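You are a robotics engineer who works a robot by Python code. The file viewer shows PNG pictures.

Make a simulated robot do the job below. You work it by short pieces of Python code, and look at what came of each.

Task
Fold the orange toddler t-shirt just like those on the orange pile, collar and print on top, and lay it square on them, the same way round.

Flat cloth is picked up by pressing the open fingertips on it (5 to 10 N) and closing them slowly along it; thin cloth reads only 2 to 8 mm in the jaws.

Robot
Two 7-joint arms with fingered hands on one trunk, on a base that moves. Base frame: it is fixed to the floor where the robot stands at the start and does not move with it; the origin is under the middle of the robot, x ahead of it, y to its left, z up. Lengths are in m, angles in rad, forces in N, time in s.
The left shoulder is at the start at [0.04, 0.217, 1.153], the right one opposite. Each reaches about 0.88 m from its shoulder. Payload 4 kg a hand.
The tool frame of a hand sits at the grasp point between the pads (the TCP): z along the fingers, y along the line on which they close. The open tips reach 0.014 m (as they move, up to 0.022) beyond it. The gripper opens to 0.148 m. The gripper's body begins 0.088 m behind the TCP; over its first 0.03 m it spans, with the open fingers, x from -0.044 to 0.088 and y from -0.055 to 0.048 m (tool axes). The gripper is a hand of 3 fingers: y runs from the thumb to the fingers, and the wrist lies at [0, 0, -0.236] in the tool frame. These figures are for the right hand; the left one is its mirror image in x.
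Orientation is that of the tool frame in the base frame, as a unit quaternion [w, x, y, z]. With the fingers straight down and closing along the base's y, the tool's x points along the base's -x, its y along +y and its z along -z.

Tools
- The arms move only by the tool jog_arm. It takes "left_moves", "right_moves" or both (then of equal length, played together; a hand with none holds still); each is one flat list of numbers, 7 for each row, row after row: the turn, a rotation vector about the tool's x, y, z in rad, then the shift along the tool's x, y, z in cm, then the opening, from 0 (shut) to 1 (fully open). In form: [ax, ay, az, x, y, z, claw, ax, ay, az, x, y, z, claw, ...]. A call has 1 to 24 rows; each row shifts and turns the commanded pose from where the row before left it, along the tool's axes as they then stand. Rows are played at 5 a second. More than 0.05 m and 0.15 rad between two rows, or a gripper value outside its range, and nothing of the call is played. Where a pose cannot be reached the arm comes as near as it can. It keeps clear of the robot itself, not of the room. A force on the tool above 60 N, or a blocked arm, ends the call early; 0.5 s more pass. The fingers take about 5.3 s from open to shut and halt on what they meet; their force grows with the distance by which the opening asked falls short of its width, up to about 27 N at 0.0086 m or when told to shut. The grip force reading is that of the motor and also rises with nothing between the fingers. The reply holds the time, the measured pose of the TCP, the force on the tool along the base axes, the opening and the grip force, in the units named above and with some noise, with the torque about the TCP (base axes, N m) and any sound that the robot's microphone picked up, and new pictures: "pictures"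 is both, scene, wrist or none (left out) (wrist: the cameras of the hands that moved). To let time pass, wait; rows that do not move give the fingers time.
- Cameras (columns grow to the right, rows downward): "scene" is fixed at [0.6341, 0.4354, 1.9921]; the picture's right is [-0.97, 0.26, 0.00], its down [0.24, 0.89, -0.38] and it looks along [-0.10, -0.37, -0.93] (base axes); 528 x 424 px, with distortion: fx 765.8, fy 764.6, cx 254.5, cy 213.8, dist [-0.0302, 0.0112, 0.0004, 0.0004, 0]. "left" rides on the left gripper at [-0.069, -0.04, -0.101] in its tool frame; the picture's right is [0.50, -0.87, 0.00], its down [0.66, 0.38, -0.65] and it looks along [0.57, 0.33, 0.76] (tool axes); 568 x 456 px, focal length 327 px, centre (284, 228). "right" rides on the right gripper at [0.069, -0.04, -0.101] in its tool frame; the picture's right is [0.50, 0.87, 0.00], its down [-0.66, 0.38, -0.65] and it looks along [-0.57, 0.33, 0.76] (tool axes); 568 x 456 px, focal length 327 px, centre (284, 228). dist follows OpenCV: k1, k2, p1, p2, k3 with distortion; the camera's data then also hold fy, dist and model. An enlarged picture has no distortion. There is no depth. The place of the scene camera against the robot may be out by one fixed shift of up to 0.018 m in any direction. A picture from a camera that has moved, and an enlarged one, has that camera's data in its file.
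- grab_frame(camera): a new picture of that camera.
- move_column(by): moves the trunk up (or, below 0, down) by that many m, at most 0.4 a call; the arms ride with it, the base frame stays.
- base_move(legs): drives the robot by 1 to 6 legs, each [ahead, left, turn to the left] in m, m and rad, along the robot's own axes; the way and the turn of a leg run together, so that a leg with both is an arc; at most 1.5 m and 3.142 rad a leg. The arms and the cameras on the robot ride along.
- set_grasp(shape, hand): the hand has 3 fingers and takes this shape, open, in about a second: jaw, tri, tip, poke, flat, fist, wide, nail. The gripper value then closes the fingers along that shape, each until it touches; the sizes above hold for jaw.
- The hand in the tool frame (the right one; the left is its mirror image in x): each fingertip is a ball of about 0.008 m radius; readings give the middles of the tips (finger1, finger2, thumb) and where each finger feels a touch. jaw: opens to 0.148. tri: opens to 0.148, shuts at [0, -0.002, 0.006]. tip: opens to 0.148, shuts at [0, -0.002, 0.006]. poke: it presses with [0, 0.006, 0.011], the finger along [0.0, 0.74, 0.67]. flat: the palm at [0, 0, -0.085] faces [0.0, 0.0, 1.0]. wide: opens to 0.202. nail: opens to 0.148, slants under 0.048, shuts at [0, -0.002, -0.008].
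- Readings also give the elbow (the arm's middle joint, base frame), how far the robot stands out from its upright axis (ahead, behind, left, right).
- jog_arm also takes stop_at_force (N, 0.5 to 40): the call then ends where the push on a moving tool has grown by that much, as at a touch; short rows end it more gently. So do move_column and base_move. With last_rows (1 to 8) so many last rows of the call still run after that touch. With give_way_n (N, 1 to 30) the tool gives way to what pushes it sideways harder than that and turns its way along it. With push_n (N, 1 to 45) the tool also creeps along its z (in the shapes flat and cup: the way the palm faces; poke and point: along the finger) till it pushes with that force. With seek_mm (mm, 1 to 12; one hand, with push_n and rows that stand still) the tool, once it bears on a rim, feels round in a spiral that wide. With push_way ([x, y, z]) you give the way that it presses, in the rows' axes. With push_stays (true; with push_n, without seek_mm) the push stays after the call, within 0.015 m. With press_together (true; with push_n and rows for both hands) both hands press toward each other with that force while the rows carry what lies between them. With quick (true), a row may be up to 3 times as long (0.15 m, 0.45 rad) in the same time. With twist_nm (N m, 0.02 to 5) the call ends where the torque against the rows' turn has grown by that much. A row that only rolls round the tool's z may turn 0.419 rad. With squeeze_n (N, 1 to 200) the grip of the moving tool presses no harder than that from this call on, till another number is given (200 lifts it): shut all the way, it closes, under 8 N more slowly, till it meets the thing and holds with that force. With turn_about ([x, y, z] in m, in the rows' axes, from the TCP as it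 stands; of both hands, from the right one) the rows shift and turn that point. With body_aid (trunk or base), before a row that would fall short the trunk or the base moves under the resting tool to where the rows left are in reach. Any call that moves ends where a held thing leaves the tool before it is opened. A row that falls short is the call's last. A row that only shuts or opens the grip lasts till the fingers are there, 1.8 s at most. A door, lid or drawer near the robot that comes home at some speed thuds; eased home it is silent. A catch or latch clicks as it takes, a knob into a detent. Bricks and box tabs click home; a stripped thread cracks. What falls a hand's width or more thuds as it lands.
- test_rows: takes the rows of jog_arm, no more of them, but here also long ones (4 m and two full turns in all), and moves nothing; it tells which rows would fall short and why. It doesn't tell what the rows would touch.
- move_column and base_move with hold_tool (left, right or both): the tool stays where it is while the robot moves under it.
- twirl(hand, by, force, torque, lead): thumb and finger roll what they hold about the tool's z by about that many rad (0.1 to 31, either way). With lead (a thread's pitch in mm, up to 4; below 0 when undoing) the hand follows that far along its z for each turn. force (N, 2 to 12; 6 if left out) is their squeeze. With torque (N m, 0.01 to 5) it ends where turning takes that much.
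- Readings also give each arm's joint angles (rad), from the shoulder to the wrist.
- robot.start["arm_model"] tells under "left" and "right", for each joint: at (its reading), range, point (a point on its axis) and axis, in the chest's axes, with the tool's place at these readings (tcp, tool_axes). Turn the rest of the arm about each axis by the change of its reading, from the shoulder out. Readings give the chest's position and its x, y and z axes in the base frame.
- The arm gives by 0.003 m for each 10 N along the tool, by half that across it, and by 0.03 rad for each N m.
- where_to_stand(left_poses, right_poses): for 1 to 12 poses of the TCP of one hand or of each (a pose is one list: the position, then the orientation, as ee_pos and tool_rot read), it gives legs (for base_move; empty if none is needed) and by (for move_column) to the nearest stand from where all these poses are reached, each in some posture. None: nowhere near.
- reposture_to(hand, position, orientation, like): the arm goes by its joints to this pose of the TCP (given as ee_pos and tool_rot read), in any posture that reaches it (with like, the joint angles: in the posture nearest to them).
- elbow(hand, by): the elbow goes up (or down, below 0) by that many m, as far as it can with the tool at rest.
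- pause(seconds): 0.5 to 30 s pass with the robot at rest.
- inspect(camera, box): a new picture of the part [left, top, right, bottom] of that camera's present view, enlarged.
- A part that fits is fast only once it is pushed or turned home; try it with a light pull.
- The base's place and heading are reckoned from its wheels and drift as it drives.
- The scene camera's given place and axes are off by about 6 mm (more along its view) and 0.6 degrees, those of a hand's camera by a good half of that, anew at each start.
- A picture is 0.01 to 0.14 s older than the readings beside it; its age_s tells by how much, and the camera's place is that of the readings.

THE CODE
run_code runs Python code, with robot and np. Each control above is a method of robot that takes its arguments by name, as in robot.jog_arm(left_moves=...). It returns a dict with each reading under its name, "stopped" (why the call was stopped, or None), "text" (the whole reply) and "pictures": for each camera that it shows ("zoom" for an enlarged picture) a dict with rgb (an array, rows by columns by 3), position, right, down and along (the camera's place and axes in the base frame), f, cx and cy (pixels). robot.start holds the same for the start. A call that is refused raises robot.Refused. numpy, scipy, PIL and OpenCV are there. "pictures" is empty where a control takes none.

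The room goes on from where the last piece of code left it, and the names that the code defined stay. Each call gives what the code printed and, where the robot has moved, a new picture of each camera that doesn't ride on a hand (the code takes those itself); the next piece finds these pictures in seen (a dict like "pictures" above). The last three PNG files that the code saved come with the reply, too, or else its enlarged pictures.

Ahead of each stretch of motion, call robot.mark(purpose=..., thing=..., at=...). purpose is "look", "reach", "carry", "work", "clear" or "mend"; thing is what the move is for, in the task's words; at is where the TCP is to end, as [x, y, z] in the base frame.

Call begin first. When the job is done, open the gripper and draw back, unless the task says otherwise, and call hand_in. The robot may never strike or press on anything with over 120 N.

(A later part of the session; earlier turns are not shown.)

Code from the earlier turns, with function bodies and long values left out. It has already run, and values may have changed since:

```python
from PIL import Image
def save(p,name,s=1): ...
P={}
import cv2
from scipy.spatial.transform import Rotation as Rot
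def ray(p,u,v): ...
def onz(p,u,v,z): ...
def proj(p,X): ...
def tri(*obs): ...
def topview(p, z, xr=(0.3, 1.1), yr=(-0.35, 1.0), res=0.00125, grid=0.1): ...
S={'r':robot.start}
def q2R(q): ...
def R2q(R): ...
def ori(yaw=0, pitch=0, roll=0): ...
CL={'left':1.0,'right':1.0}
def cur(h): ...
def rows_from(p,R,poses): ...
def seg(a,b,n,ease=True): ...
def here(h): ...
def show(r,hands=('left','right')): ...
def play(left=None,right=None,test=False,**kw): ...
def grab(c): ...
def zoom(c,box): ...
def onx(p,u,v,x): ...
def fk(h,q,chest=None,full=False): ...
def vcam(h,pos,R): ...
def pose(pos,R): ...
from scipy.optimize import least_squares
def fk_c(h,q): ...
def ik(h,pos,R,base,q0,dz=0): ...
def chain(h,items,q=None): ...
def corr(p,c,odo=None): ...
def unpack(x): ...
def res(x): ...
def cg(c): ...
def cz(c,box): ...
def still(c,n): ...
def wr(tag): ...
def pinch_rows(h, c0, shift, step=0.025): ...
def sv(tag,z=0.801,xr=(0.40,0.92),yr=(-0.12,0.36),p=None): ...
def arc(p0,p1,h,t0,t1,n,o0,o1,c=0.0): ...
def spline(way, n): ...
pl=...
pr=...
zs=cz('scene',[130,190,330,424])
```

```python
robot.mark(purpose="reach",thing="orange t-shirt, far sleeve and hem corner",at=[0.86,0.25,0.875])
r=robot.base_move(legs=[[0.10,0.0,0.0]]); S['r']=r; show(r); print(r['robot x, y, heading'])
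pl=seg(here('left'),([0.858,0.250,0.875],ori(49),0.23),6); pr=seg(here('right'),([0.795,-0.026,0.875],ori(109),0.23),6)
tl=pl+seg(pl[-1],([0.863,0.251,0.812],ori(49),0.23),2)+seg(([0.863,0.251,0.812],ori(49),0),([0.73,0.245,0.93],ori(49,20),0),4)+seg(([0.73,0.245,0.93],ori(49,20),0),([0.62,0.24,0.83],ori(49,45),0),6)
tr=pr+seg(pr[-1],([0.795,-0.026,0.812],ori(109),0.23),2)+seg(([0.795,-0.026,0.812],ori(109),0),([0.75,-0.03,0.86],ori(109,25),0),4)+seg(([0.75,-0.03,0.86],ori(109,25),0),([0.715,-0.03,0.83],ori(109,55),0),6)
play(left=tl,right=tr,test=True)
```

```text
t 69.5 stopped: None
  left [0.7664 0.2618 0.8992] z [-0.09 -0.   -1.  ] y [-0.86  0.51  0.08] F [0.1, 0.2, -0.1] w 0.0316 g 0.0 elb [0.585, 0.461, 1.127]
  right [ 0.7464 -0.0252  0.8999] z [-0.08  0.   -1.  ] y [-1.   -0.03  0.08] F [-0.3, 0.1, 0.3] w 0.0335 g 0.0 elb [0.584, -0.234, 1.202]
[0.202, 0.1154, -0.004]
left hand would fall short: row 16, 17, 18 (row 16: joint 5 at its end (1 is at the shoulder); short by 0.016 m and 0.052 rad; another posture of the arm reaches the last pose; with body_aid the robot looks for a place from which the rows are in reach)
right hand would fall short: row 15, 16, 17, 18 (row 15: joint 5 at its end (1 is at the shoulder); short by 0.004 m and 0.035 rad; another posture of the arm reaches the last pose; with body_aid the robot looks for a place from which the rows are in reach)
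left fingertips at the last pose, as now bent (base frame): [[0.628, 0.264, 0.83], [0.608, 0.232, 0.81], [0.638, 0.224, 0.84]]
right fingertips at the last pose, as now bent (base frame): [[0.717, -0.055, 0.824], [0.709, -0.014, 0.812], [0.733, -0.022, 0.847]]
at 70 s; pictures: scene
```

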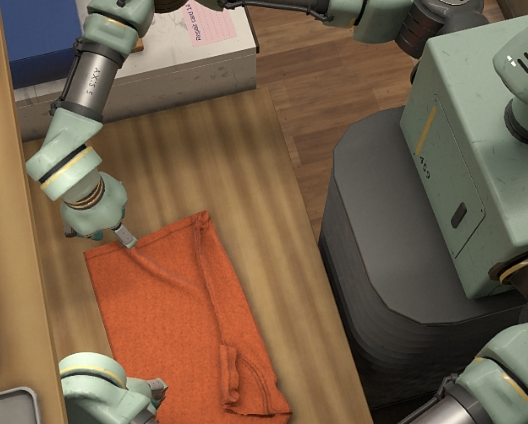

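```python
Bn=(0.202,0.1154,0)
def ik_el(h,pos,R,base,q0,ez,dz=0):
    Rb=Rot.from_euler('z',base[2],degrees=True); c=np.array([base[0],base[1],1.148+dz])+Rb.apply([0.0095,-0.003,0])
    pl=Rb.inv().apply(np.array(pos)-c); Rl=(Rb.inv()*R).as_matrix()
    def f(q):
        a,B,pts=fk_c(h,q)
        return np.r_[(a-pl)*100,Rot.from_matrix(Rl.T@B).as_rotvec()*20,(pts[3][2]+c[2]-ez)*10,(q-q0)*0.001]
    s=least_squares(f,q0); a,B,pts=fk_c(h,s.x)
    return s.x,np.linalg.norm(s.fun[:6]),Rb.apply(pts)+c
for h,pos,yaw in [('left',[0.62,0.24,0.83],49),('right',[0.715,-0.03,0.83],109)]:
    for dz in (0,-0.12):
      for ez in (1.05,1.15,1.25):
        q=np.array(S['r'][h+'_joint angles'])
        for pit in (15,30,45,60):
            q,e,pts=ik_el(h,pos,ori(yaw,pit),Bn,q,ez+dz,dz)
            if pit>=30: print(h,dz,ez,pit,q.round(2),round(e,2),pts[3].round(2))
```

```text
left 0 1.05 30 [ 1.26  0.62 -1.71  2.42 -3.18  2.08  0.38] 0.0 [0.54 0.52 1.05]
left 0 1.05 45 [ 1.3   0.55 -2.    2.5  -3.69  2.27  0.48] 0.0 [0.56 0.49 1.05]
left 0 1.05 60 [ 1.34  0.38 -2.35  2.48 -4.33  2.69  0.41] 0.0 [0.58 0.44 1.05]
left 0 1.15 30 [ 1.62  0.51 -2.14  2.42 -2.98  1.72  0.87] 0.0 [0.58 0.48 1.15]
left 0 1.15 45 [ 1.63  0.31 -2.43  2.5  -3.47  2.04  1.08] 0.0 [0.6  0.42 1.15]
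left 0 1.15 60 [ 1.65 -0.15 -2.85  2.48 -3.79  2.46  1.42] 0.0 [0.61 0.26 1.15]
left 0 1.25 30 [ 1.92  0.22 -2.56  2.42 -2.91  1.33  1.44] 0.0 [0.59 0.39 1.25]
left 0 1.25 45 [ 1.94 -0.38 -3.    2.5  -3.33  1.6   2.17] 0.01 [0.57 0.19 1.24]
left 0 1.25 60 [ 1.72 -0.47 -3.07  2.48 -3.49  2.18  2.  ] 0.17 [0.57 0.16 1.17]
left -0.12 1.05 30 [ 1.22  0.54 -1.14  2.51 -3.43  2.88 -0.37] 0.0 [0.56 0.49 0.93]
left -0.12 1.05 45 [ 1.26  0.54 -1.4   2.66 -4.05  3.14 -0.51] 0.02 [0.56 0.49 0.94]
left -0.12 1.05 60 [ 1.49  0.47 -1.97  2.73 -4.44  3.14 -0.2 ] 0.55 [0.58 0.47 0.99]
left -0.12 1.15 30 [ 1.57  0.61 -1.55  2.51 -2.81  2.17  0.38] 0.0 [0.56 0.51 1.03]
left -0.12 1.15 45 [ 1.59  0.54 -1.77  2.66 -3.32  2.4   0.43] 0.0 [0.58 0.49 1.03]
left -0.12 1.15 60 [ 1.62  0.37 -2.13  2.73 -4.36  3.14  0.01] 0.01 [0.6  0.44 1.03]
left -0.12 1.25 30 [ 1.92  0.56 -1.96  2.51 -2.57  1.7   0.79] 0.0 [0.56 0.5  1.13]
left -0.12 1.25 45 [ 1.91  0.42 -2.15  2.66 -3.07  1.99  0.98] 0.0 [0.58 0.45 1.13]
left -0.12 1.25 60 [ 1.91  0.11 -2.49  2.73 -3.65  2.46  1.11] 0.0 [0.6  0.35 1.13]
right 0 1.05 30 [ 1.24  0.65 -1.56  2.11 -2.98  1.81  0.59] 0.0 [ 0.54 -0.3   1.05]
right 0 1.05 45 [ 1.26  0.65 -1.77  2.23 -3.37  1.83  0.81] 0.0 [ 0.54 -0.3   1.05]
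right 0 1.05 60 [ 1.3   0.59 -2.05  2.25 -3.82  1.97  0.98] 0.0 [ 0.55 -0.29  1.05]
right 0 1.15 30 [ 1.61  0.58 -2.05  2.11 -2.76  1.44  1.03] 0.0 [ 0.57 -0.28  1.15]
right 0 1.15 45 [ 1.63  0.5  -2.26  2.23 -3.23  1.61  1.31] 0.0 [ 0.58 -0.26  1.15]
right 0 1.15 60 [ 1.64  0.31 -2.55  2.25 -3.67  1.94  1.53] 0.0 [ 0.6  -0.2   1.15]
right 0 1.25 30 [ 1.93  0.33 -2.52  2.11 -2.66  1.03  1.56] 0.0 [ 0.58 -0.21  1.25]
right 0 1.25 45 [ 1.92  0.12 -2.75  2.23 -3.18  1.33  2.01] 0.0 [ 0.6  -0.14  1.25]
right 0 1.25 60 [ 1.84 -0.27 -3.07  2.25 -3.44  1.74  2.39] 0.06 [ 0.59 -0.01  1.21]
right -0.12 1.05 30 [ 1.21  0.59 -1.09  2.18 -3.13  2.4   0.07] 0.0 [ 0.55 -0.28  0.93]
right -0.12 1.05 45 [ 1.21  0.64 -1.27  2.35 -3.35  2.27  0.29] 0.0 [ 0.54 -0.3   0.93]
right -0.12 1.05 60 [ 1.23  0.67 -1.53  2.45 -3.72  2.23  0.45] 0.0 [ 0.54 -0.31  0.93]
right -0.12 1.15 30 [ 1.57  0.66 -1.56  2.18 -2.69  1.89  0.58] 0.0 [ 0.55 -0.31  1.03]
right -0.12 1.15 45 [ 1.59  0.66 -1.72  2.35 -3.06  1.92  0.78] 0.0 [ 0.55 -0.31  1.03]
right -0.12 1.15 60 [ 1.61  0.61 -1.98  2.45 -3.54  2.08  0.92] 0.0 [ 0.56 -0.29  1.03]
right -0.12 1.25 30 [ 1.93  0.59 -2.03  2.18 -2.43  1.44  0.95] 0.0 [ 0.55 -0.29  1.13]
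right -0.12 1.25 45 [ 1.94  0.55 -2.17  2.35 -2.89  1.58  1.23] 0.0 [ 0.55 -0.28  1.13]
right -0.12 1.25 60 [ 1.93  0.41 -2.4   2.45 -3.39  1.87  1.43] 0.0 [ 0.57 -0.23  1.13]
at 70 s; pictures: none, as the robot has not moved
```

```python
r=play(left=pl,right=pr)
P['l18']=cg('left'); P['r18']=cg('right')
a=topview(P['l18'],0.801,xr=(0.76,0.94),yr=(0.14,0.36),res=0.0004,grid=0.02); b=topview(P['r18'],0.801,xr=(0.68,0.86),yr=(-0.1,0.12),res=0.0004,grid=0.02)
Image.fromarray(np.hstack([a[:449],b[:449]])).save('ab.png'); save(P['l18'],'l18.png',2); save(P['r18'],'r18.png',2)
```

```text
t 71.4 stopped: None
  left [0.8576 0.2505 0.8761] z [ 0.01  0.   -1.  ] y [-0.76  0.66 -0.  ] F [-0.2, 0.4, 0.2] w 0.0316 g 0.1 elb [0.605, 0.384, 1.125]
  right [ 0.7939 -0.0262  0.8758] z [-0. -0. -1.] y [-0.95 -0.32  0.  ] F [-0.7, 0.0, -0.1] w 0.0335 g 0.1 elb [0.593, -0.213, 1.186]
at 71 s; pictures: scene, ab.png, l18.png, r18.png
```

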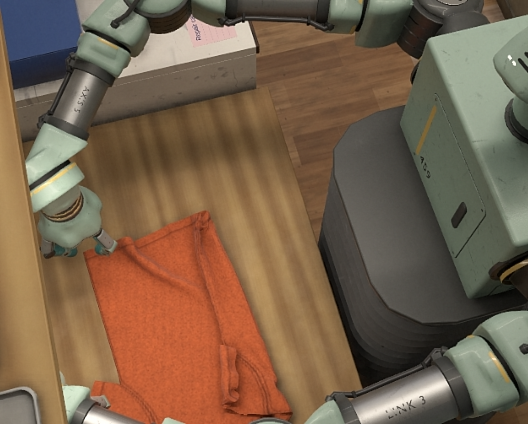

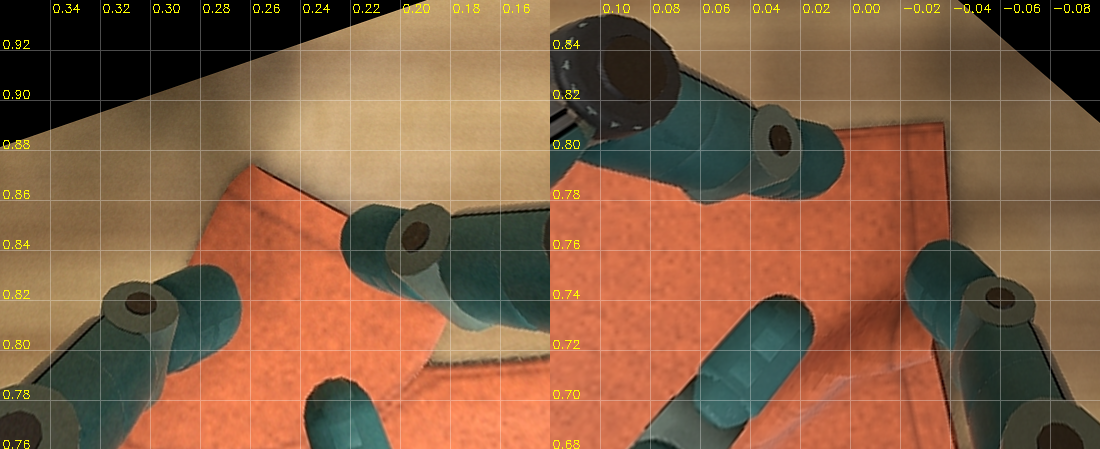

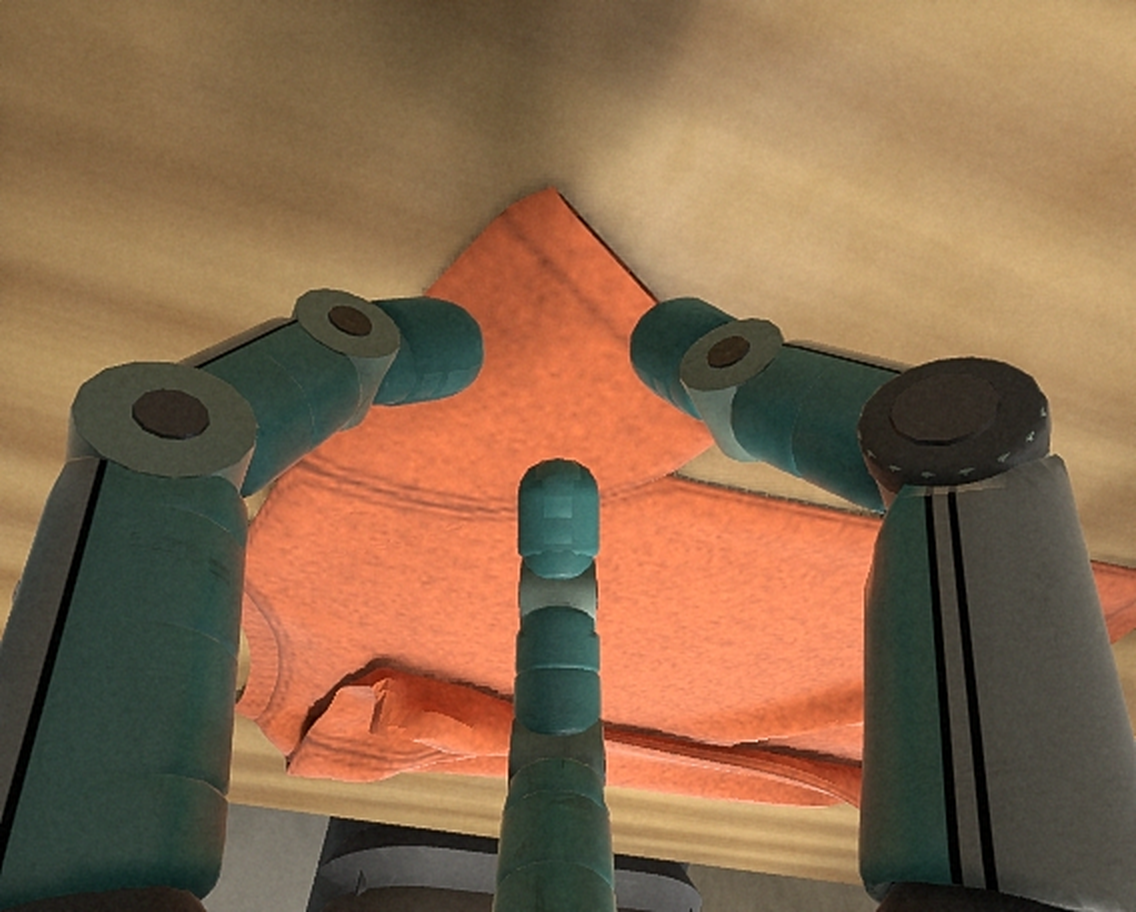

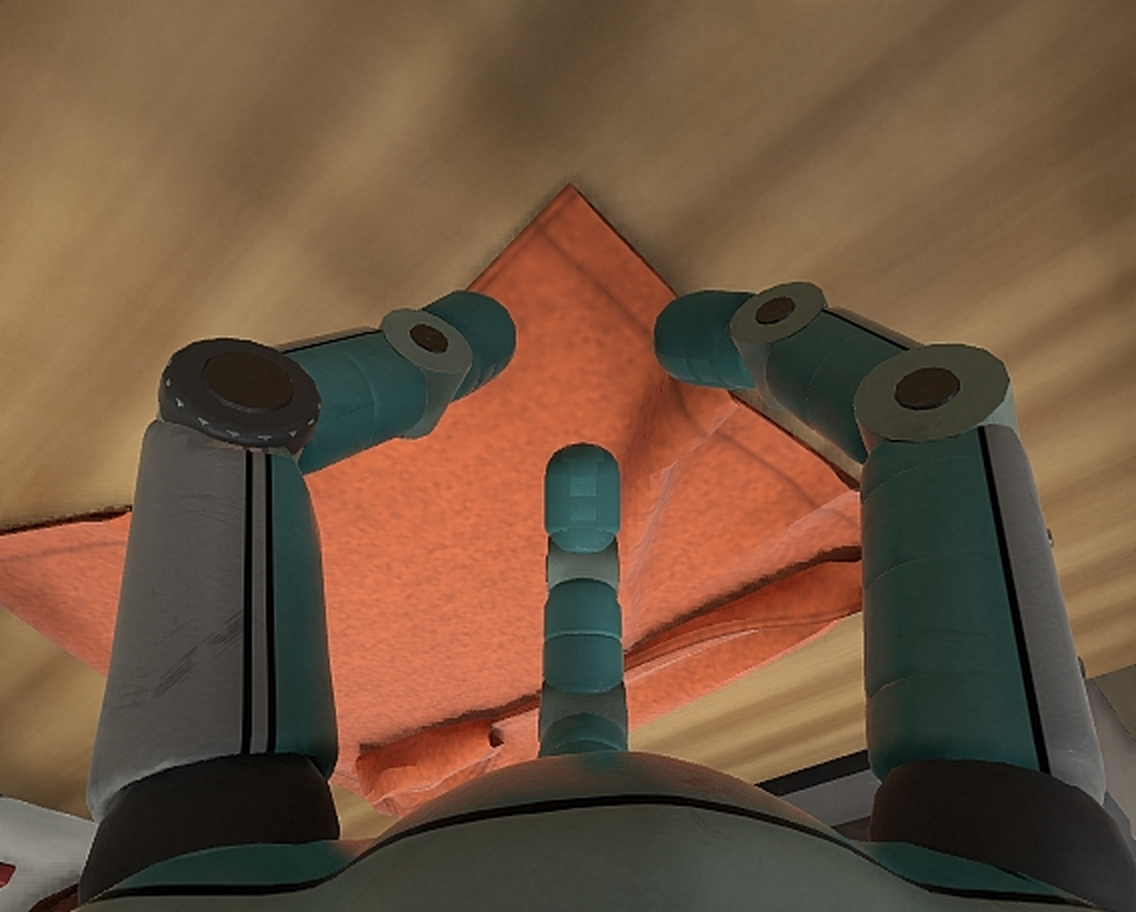

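```python
robot.mark(purpose="reach",thing="orange t-shirt, far sleeve and hem corner",at=[0.85,0.25,0.813])
r=play(left=seg(here('left'),([0.8505,0.2505,0.819],ori(49),0.23),4),right=seg(here('right'),([0.7936,-0.0224,0.819],ori(109),0.23),4))
r=robot.jog_arm(left_moves=still(0.23,5),right_moves=still(0.23,5),push_n=7); S['r']=r; show(r)
P['l19']=cg('left'); P['r19']=cg('right')
r=robot.jog_arm(left_moves=pinch_rows('left',0.23,[-0.016,-0.005,0]),right_moves=pinch_rows('right',0.23,[-0.002,0.012,0]),push_n=7); S['r']=r; CL.update(left=0,right=0); show(r); print(r['left_fingertips'],r['right_fingertips'])
P['l20']=cg('left'); P['r20']=cg('right')
Image.fromarray(np.vstack([np.hstack([P['l19']['rgb'],P['r19']['rgb']]),np.hstack([P['l20']['rgb'],P['r20']['rgb']])])).save('q.png')
save(cz('left',[220,110,360,240]),'za.png',2); save(cz('right',[220,110,360,240]),'zb.png',2)
```

```text
t 72.6 stopped: None
  left [0.8508 0.25   0.8192] z [ 0. -0. -1.] y [-0.76  0.66 -0.  ] F [-0.3, -0.2, 0.3] w 0.0316 g 0.1 elb [0.601, 0.383, 1.091]
  right [ 0.7936 -0.0222  0.819 ] z [-0.    0.01 -1.  ] y [-0.95 -0.32 -0.  ] F [0.0, -0.1, 0.5] w 0.0335 g 0.1 elb [0.596, -0.206, 1.148]
t 74.0 stopped: None
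  left [0.8501 0.2496 0.8158] z [ 0. -0. -1.] y [-0.76  0.66 -0.  ] F [-0.6, 0.1, 6.4] w 0.0329 g 0.2 elb [0.601, 0.38, 1.088]
  right [ 0.7939 -0.0215  0.8157] z [-0.    0.01 -1.  ] y [-0.95 -0.32 -0.  ] F [-0.9, 0.0, 7.3] w 0.0344 g 0.0 elb [0.597, -0.204, 1.145]
t 76.7 stopped: None
  left [0.8368 0.2454 0.8118] z [ 0. -0. -1.] y [-0.76  0.66 -0.01] F [1.7, 0.9, 6.8] w 0.0192 g 27.1 elb [0.597, 0.396, 1.084]
  right [ 0.7921 -0.0118  0.8123] z [ 0.    0.01 -1.  ] y [-0.95 -0.32 -0.  ] F [0.0, -1.5, 7.4] w 0.0186 g 27.1 elb [0.598, -0.1981, 1.143]
[[-0.0089, 0.004, 0.0005], [0.0075, 0.0035, 0.0009], [-0.0003, -0.0091, 0.0013]] [[0.0081, 0.0041, 0.0008], [-0.0061, 0.0043, 0.0012], [-0.0005, -0.0102, 0.0023]]
at 77 s; pictures: scene, q.png, za.png, zb.png
```

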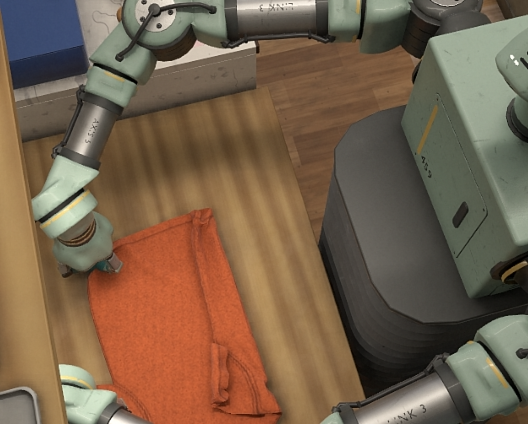

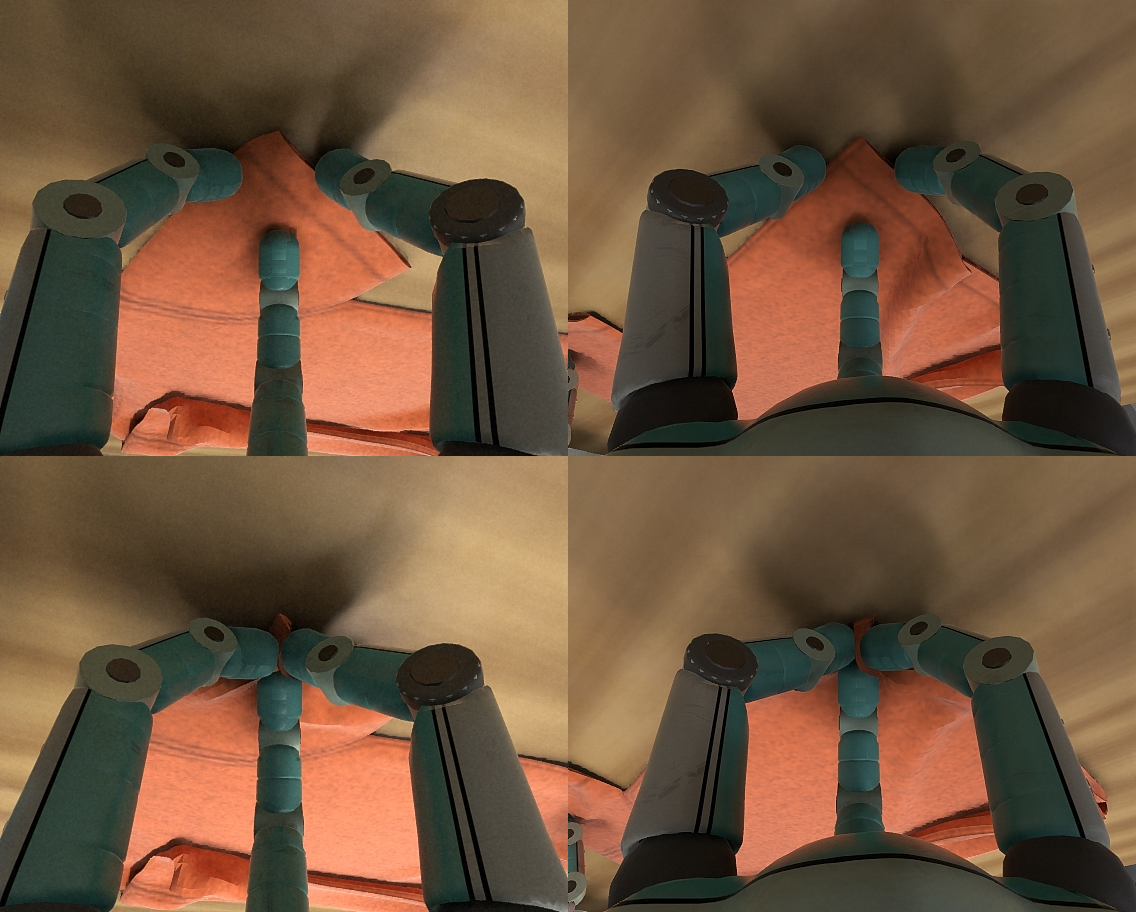

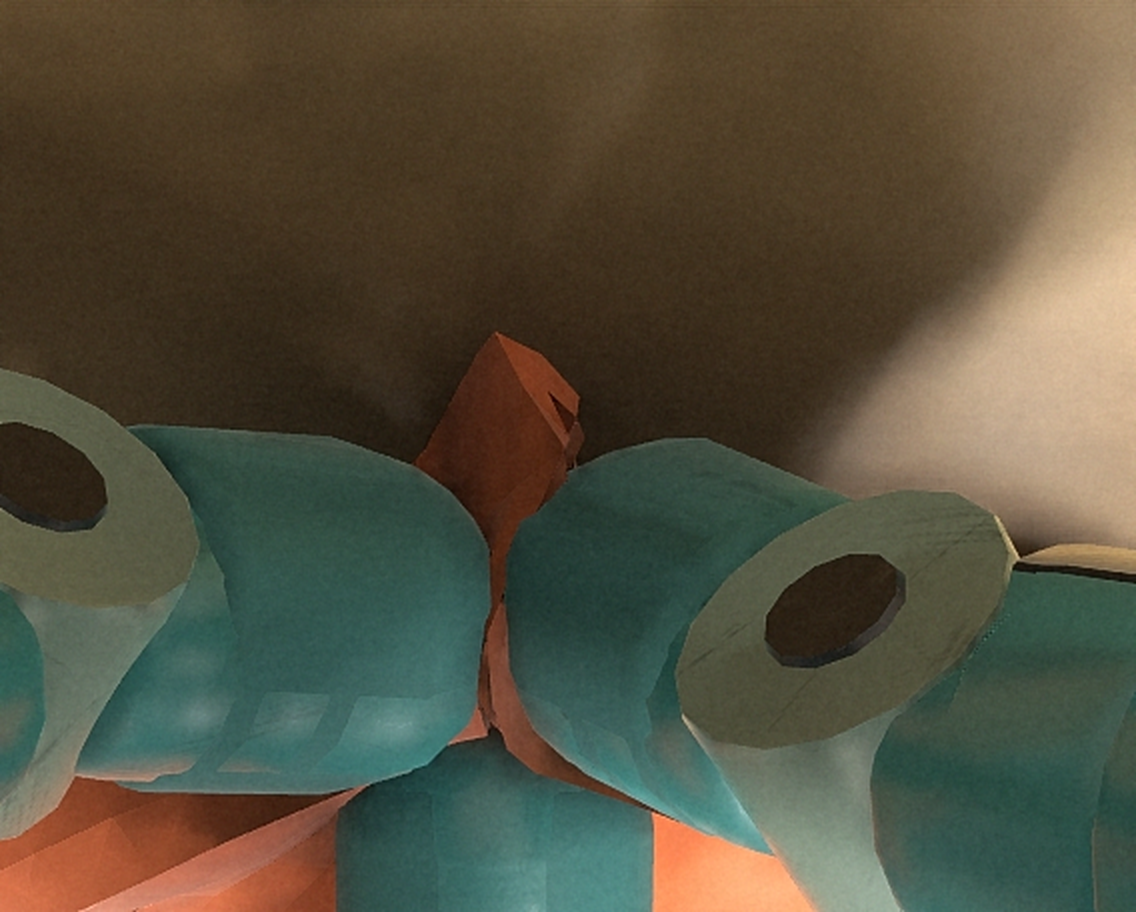

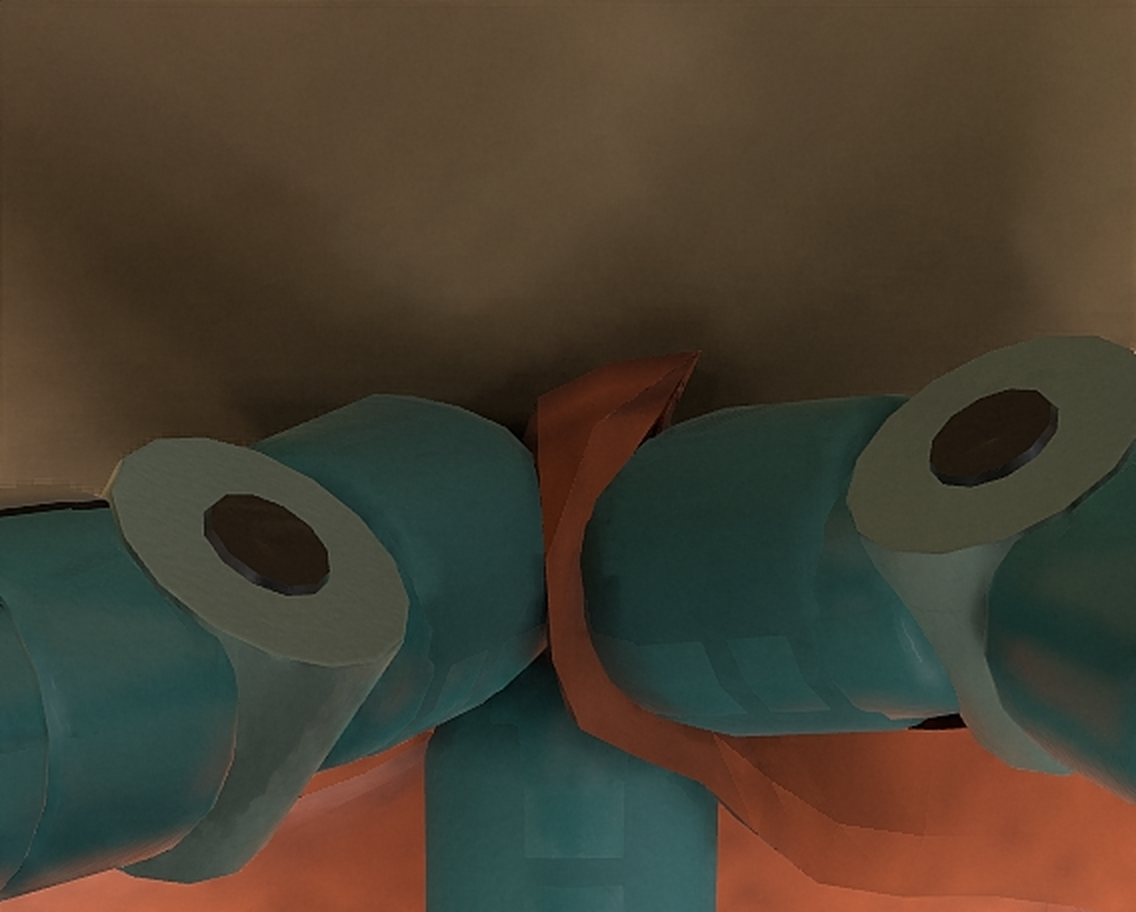

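```python
zs=cz('scene',[60,190,310,424]); save(zs,'zs20.png',2)
sv('20',p=zs,z=0.804,xr=(0.50,0.90),yr=(-0.1,0.33))
def outline(p,z,ys,xr=(0.45,0.95),res=0.0005):
    xs=np.arange(*xr,res); out=[]
    for y in ys:
        uv,_=proj(p,np.c_[xs,np.full(len(xs),y),np.full(len(xs),z)])
        c=cv2.remap(p['rgb'],uv[None,:,0].astype(np.float32),uv[None,:,1].astype(np.float32),cv2.INTER_LINEAR)[0].astype(float)
        m=(c[:,0]>1.65*c[:,1])&(c[:,0]>50)
        i=np.where(m)[0]
        out.append((round(y,3),round(xs[i[0]],4),round(xs[i[-1]],4),round(xs[i[-1]]-xs[i[0]],4)) if len(i) else (y,None))
    return out
for o in outline(zs,0.804,np.arange(-0.05,0.31,0.025)): print(o)
```

```text
(np.float64(-0.05), np.float64(0.591), np.float64(0.7225), np.float64(0.1315))
(np.float64(-0.025), np.float64(0.59), np.float64(0.7635), np.float64(0.1735))
(np.float64(0.0), np.float64(0.59), np.float64(0.8085), np.float64(0.2185))
(np.float64(0.025), np.float64(0.588), np.float64(0.8175), np.float64(0.2295))
(np.float64(0.05), np.float64(0.586), np.float64(0.819), np.float64(0.233))
(np.float64(0.075), np.float64(0.584), np.float64(0.818), np.float64(0.234))
(np.float64(0.1), np.float64(0.5825), np.float64(0.816), np.float64(0.2335))
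(np.float64(0.125), np.float64(0.581), np.float64(0.8135), np.float64(0.2325))
(np.float64(0.15), np.float64(0.5795), np.float64(0.81), np.float64(0.2305))
(np.float64(0.175), np.float64(0.5785), np.float64(0.807), np.float64(0.2285))
(np.float64(0.2), np.float64(0.5765), np.float64(0.8045), np.float64(0.228))
(np.float64(0.225), np.float64(0.5755), np.float64(0.7915), np.float64(0.216))
(np.float64(0.25), np.float64(0.5785), np.float64(0.7705), np.float64(0.192))
(np.float64(0.275), np.float64(0.57), np.float64(0.7055), np.float64(0.1355))
(np.float64(0.3), np.float64(0.5715), np.float64(0.6115), np.float64(0.04))
at 77 s; pictures: zs20.png, ts20.png
```

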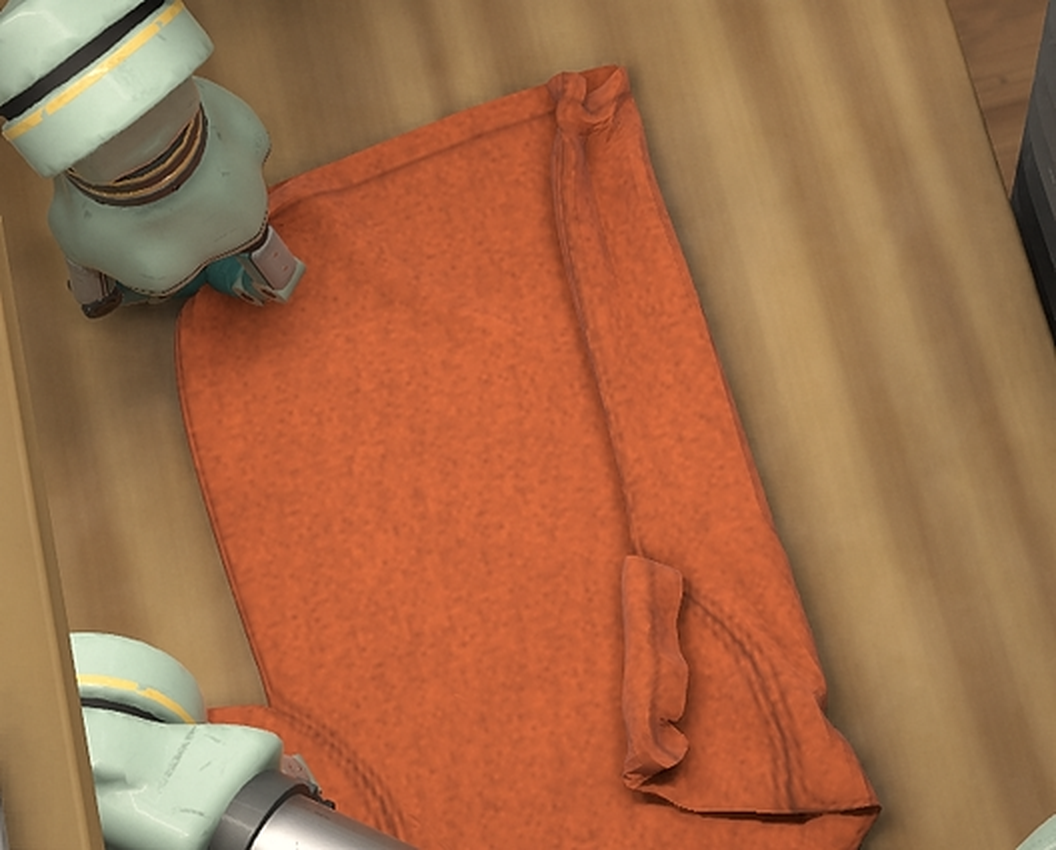

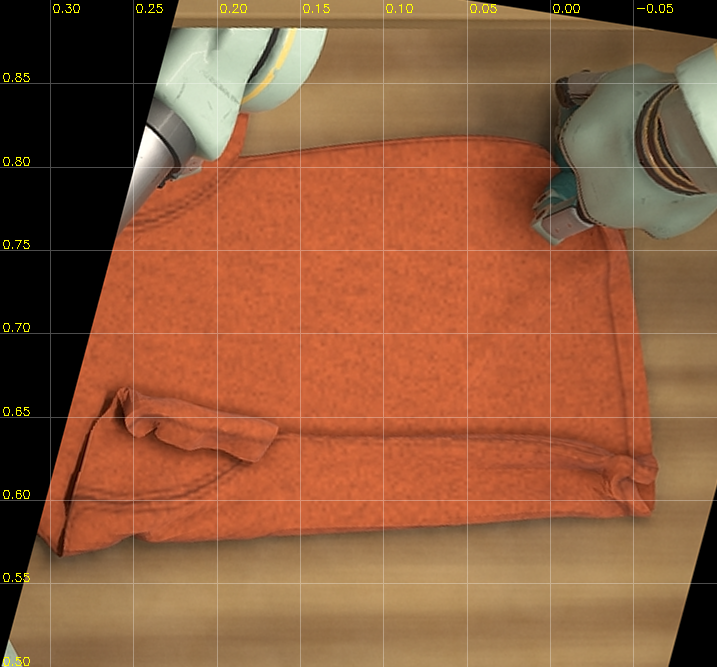

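```python
pl=spline([(cur('left')[0],(49,0,0),0),([0.795,0.244,0.864],(49,3,0),0),([0.747,0.242,0.899],(49,10,-3),0),([0.712,0.240,0.868],(49,17,-6),0),([0.682,0.238,0.838],(49,23,-9),0)],16)
pr=spline([(cur('right')[0],(109,0,0),0),([0.776,-0.014,0.833],(109,5,0),0),([0.756,-0.016,0.846],(109,14,3),0),([0.743,-0.018,0.837],(109,24,6),0),([0.732,-0.019,0.827],(109,32,9),0)],16)
r=play(left=pl,right=pr,test=True)
```

```text
every row is in reach
left fingertips at the last pose, as now bent (base frame): [[0.684, 0.247, 0.834], [0.675, 0.235, 0.832], [0.689, 0.233, 0.837]]
right fingertips at the last pose, as now bent (base frame): [[0.732, -0.027, 0.82], [0.728, -0.013, 0.821], [0.741, -0.016, 0.827]]
at 77 s; pictures: scene
```

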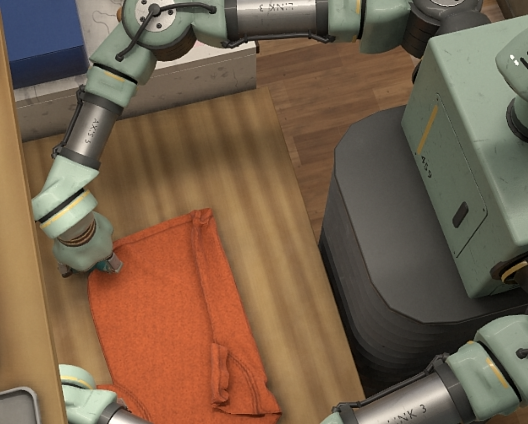

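```python
robot.mark(purpose="work",thing="orange t-shirt, fold the far side in",at=[0.682,0.238,0.838])
r=play(left=pl,right=pr)
wr('21'); zs=cz('scene',[60,190,310,424]); save(zs,'zs21.png',2)
for o in outline(zs,0.806,np.arange(-0.05,0.31,0.025)): print([float(v) for v in o if v is not None])
```

```text
t 81.5 stopped: None
  left [0.682  0.2388 0.8355] z [ 0.38 -0.14 -0.91] y [-0.7   0.6  -0.39] F [0.6, -0.1, 1.1] w 0.0186 g 26.9 elb [0.52, 0.544, 1.046]
  right [ 0.7313 -0.0188  0.8232] z [ 0.53  0.13 -0.84] y [-0.8  -0.25 -0.54] F [1.1, 0.2, -0.6] w 0.0177 g 26.2 elb [0.55, -0.304, 1.128]
[-0.05, 0.591, 0.7155, 0.1245]
[-0.025, 0.59, 0.746, 0.156]
[0.0, 0.59, 0.7475, 0.1575]
[0.025, 0.588, 0.7505, 0.1625]
[0.05, 0.5855, 0.753, 0.1675]
[0.075, 0.584, 0.756, 0.172]
[0.1, 0.5825, 0.7555, 0.173]
[0.125, 0.5815, 0.754, 0.1725]
[0.15, 0.5795, 0.752, 0.1725]
[0.175, 0.6015, 0.75, 0.1485]
[0.2, 0.717, 0.748, 0.031]
[0.225, 0.7035, 0.7475, 0.044]
[0.25, 0.714, 0.7465, 0.0325]
[0.275, 0.687, 0.7065, 0.0195]
[0.30000000000000004]
at 82 s; pictures: scene, l21.png, r21.png, zs21.png
```

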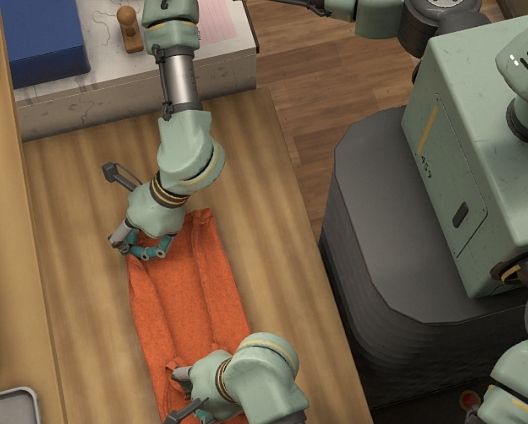

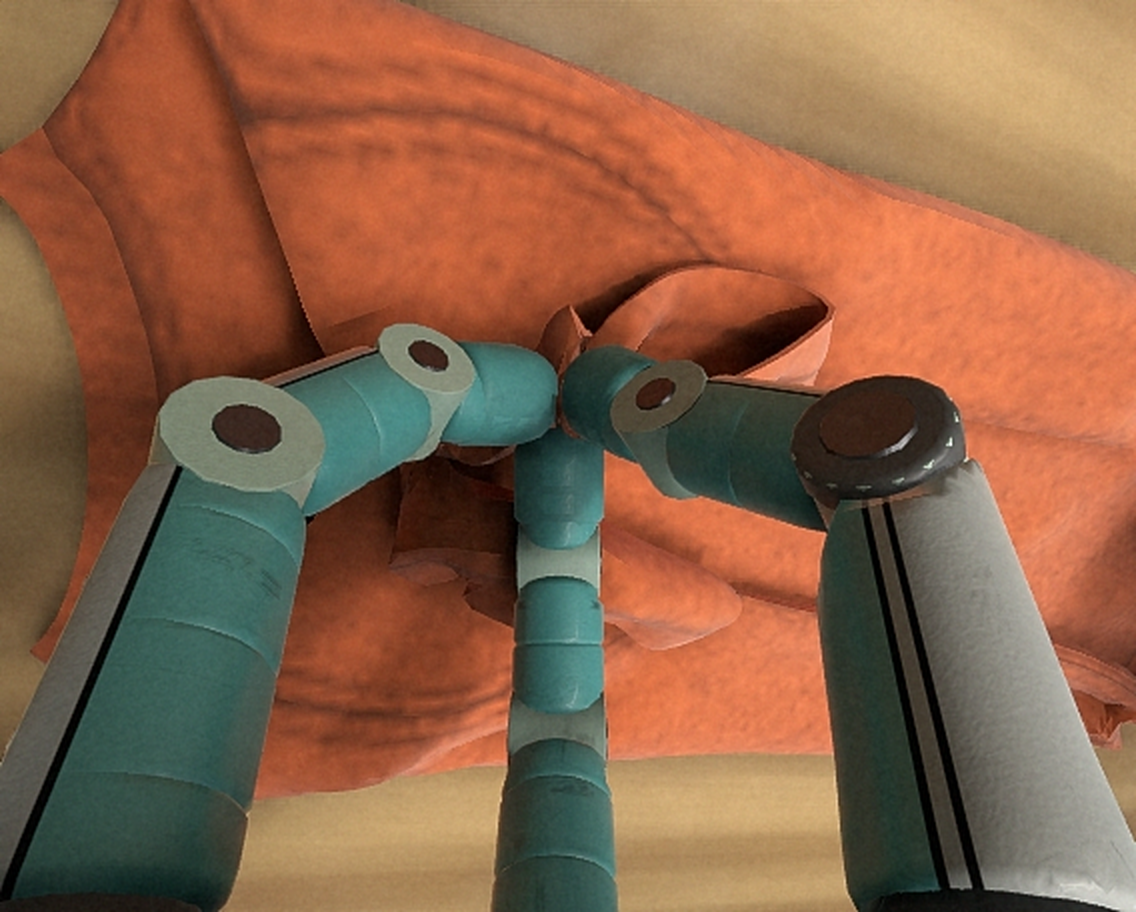

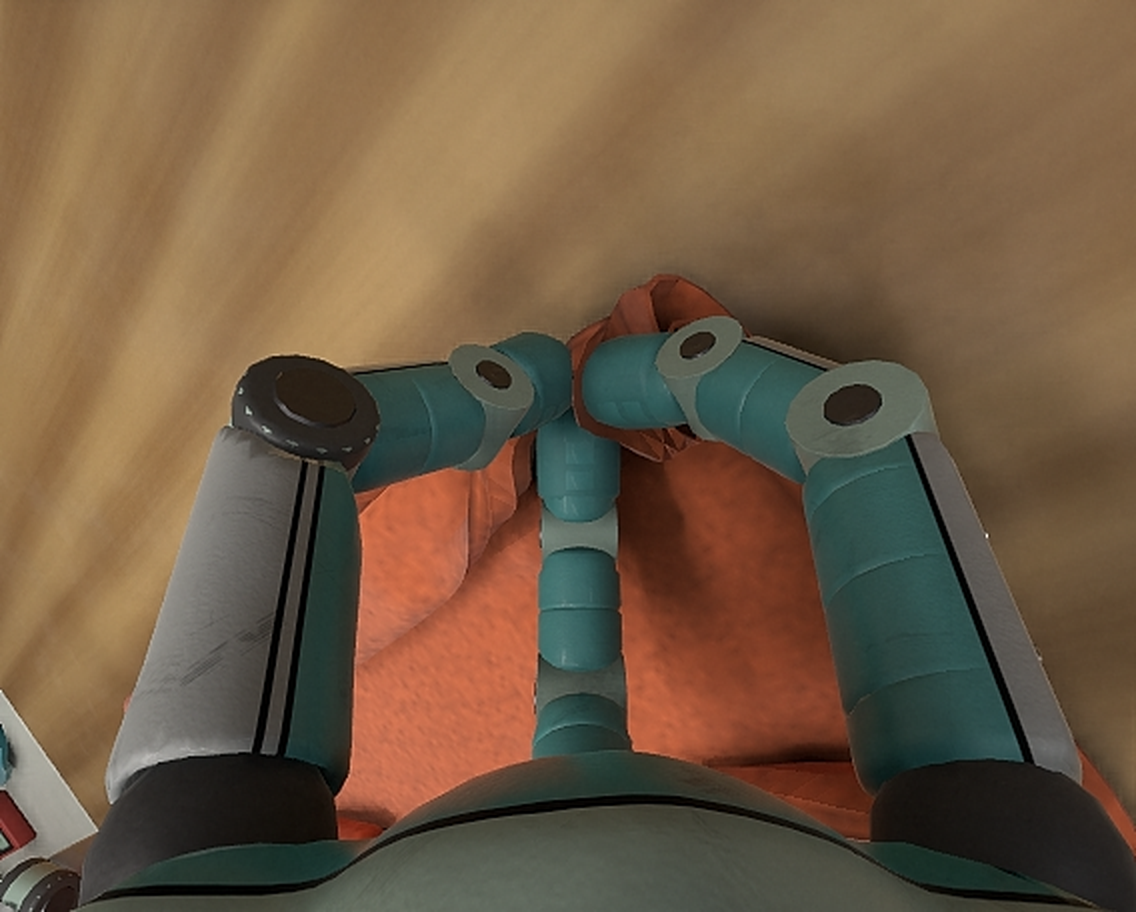

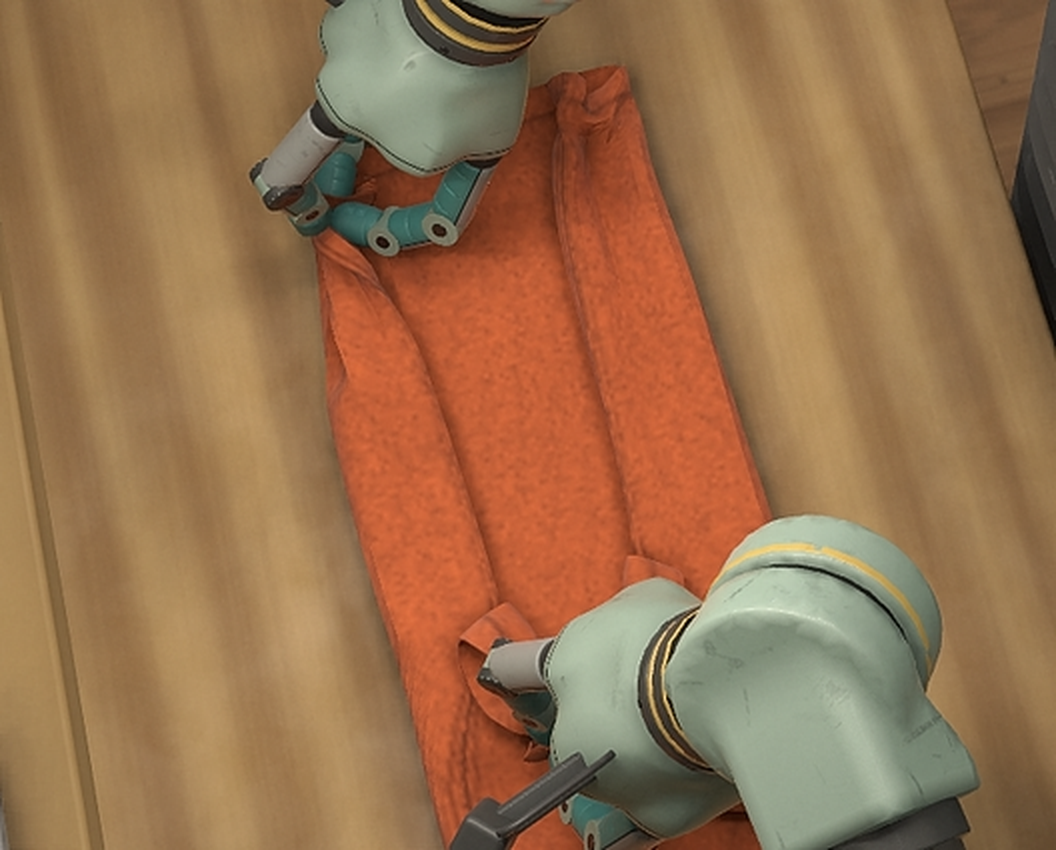

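```python
pl=seg(here('left'),([0.666,0.238,0.832],ori(49,23,-9),0),3); pr=seg(here('right'),([0.731,-0.021,0.825],ori(109,32,9),0),3)
r=play(left=pl,right=pr)
robot.mark(purpose="clear",thing="orange t-shirt, far flap",at=[0.65,0.24,0.90])
pl=seg(here('left'),([0.658,0.238,0.842],ori(49,20,-8),0.18),4,False)+spline([([0.658,0.238,0.842],(49,20,-8),0.18),([0.648,0.240,0.858],(49,12,-4),0.2),([0.648,0.245,0.90],(49,0,0),0.23)],7)
pr=seg(here('right'),([0.724,-0.021,0.833],ori(109,30,8),0.18),4,False)+spline([([0.724,-0.021,0.833],(109,30,8),0.18),([0.708,-0.021,0.846],(109,18,4),0.2),([0.705,-0.03,0.90],(109,0,0),0.23)],7)
r=play(left=pl,right=pr)
wr('22'); zs=cz('scene',[60,190,310,424]); save(zs,'zs22.png',2)
```

```text
t 82.7 stopped: None
  left [0.6661 0.2377 0.8318] z [ 0.39 -0.14 -0.91] y [-0.7   0.6  -0.39] F [1.2, -1.1, 0.3] w 0.0186 g 26.9 elb [0.518, 0.546, 1.042]
  right [ 0.7308 -0.0211  0.8253] z [ 0.53  0.13 -0.84] y [-0.8  -0.24 -0.55] F [0.6, 0.5, -1.4] w 0.0177 g 26.6 elb [0.549, -0.305, 1.129]
t 86.0 stopped: None
  left [0.6477 0.2448 0.9004] z [ 0.01  0.   -1.  ] y [-0.76  0.66 -0.  ] F [0.0, -0.7, -0.1] w 0.0335 g 0.0 elb [0.56, 0.511, 1.117]
  right [ 0.7057 -0.0303  0.8999] z [-0.  0. -1.] y [-0.94 -0.33  0.  ] F [-0.4, -0.1, -0.2] w 0.0347 g 0.1 elb [0.568, -0.265, 1.212]
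at 86 s; pictures: scene, l22.png, r22.png, zs22.png
```

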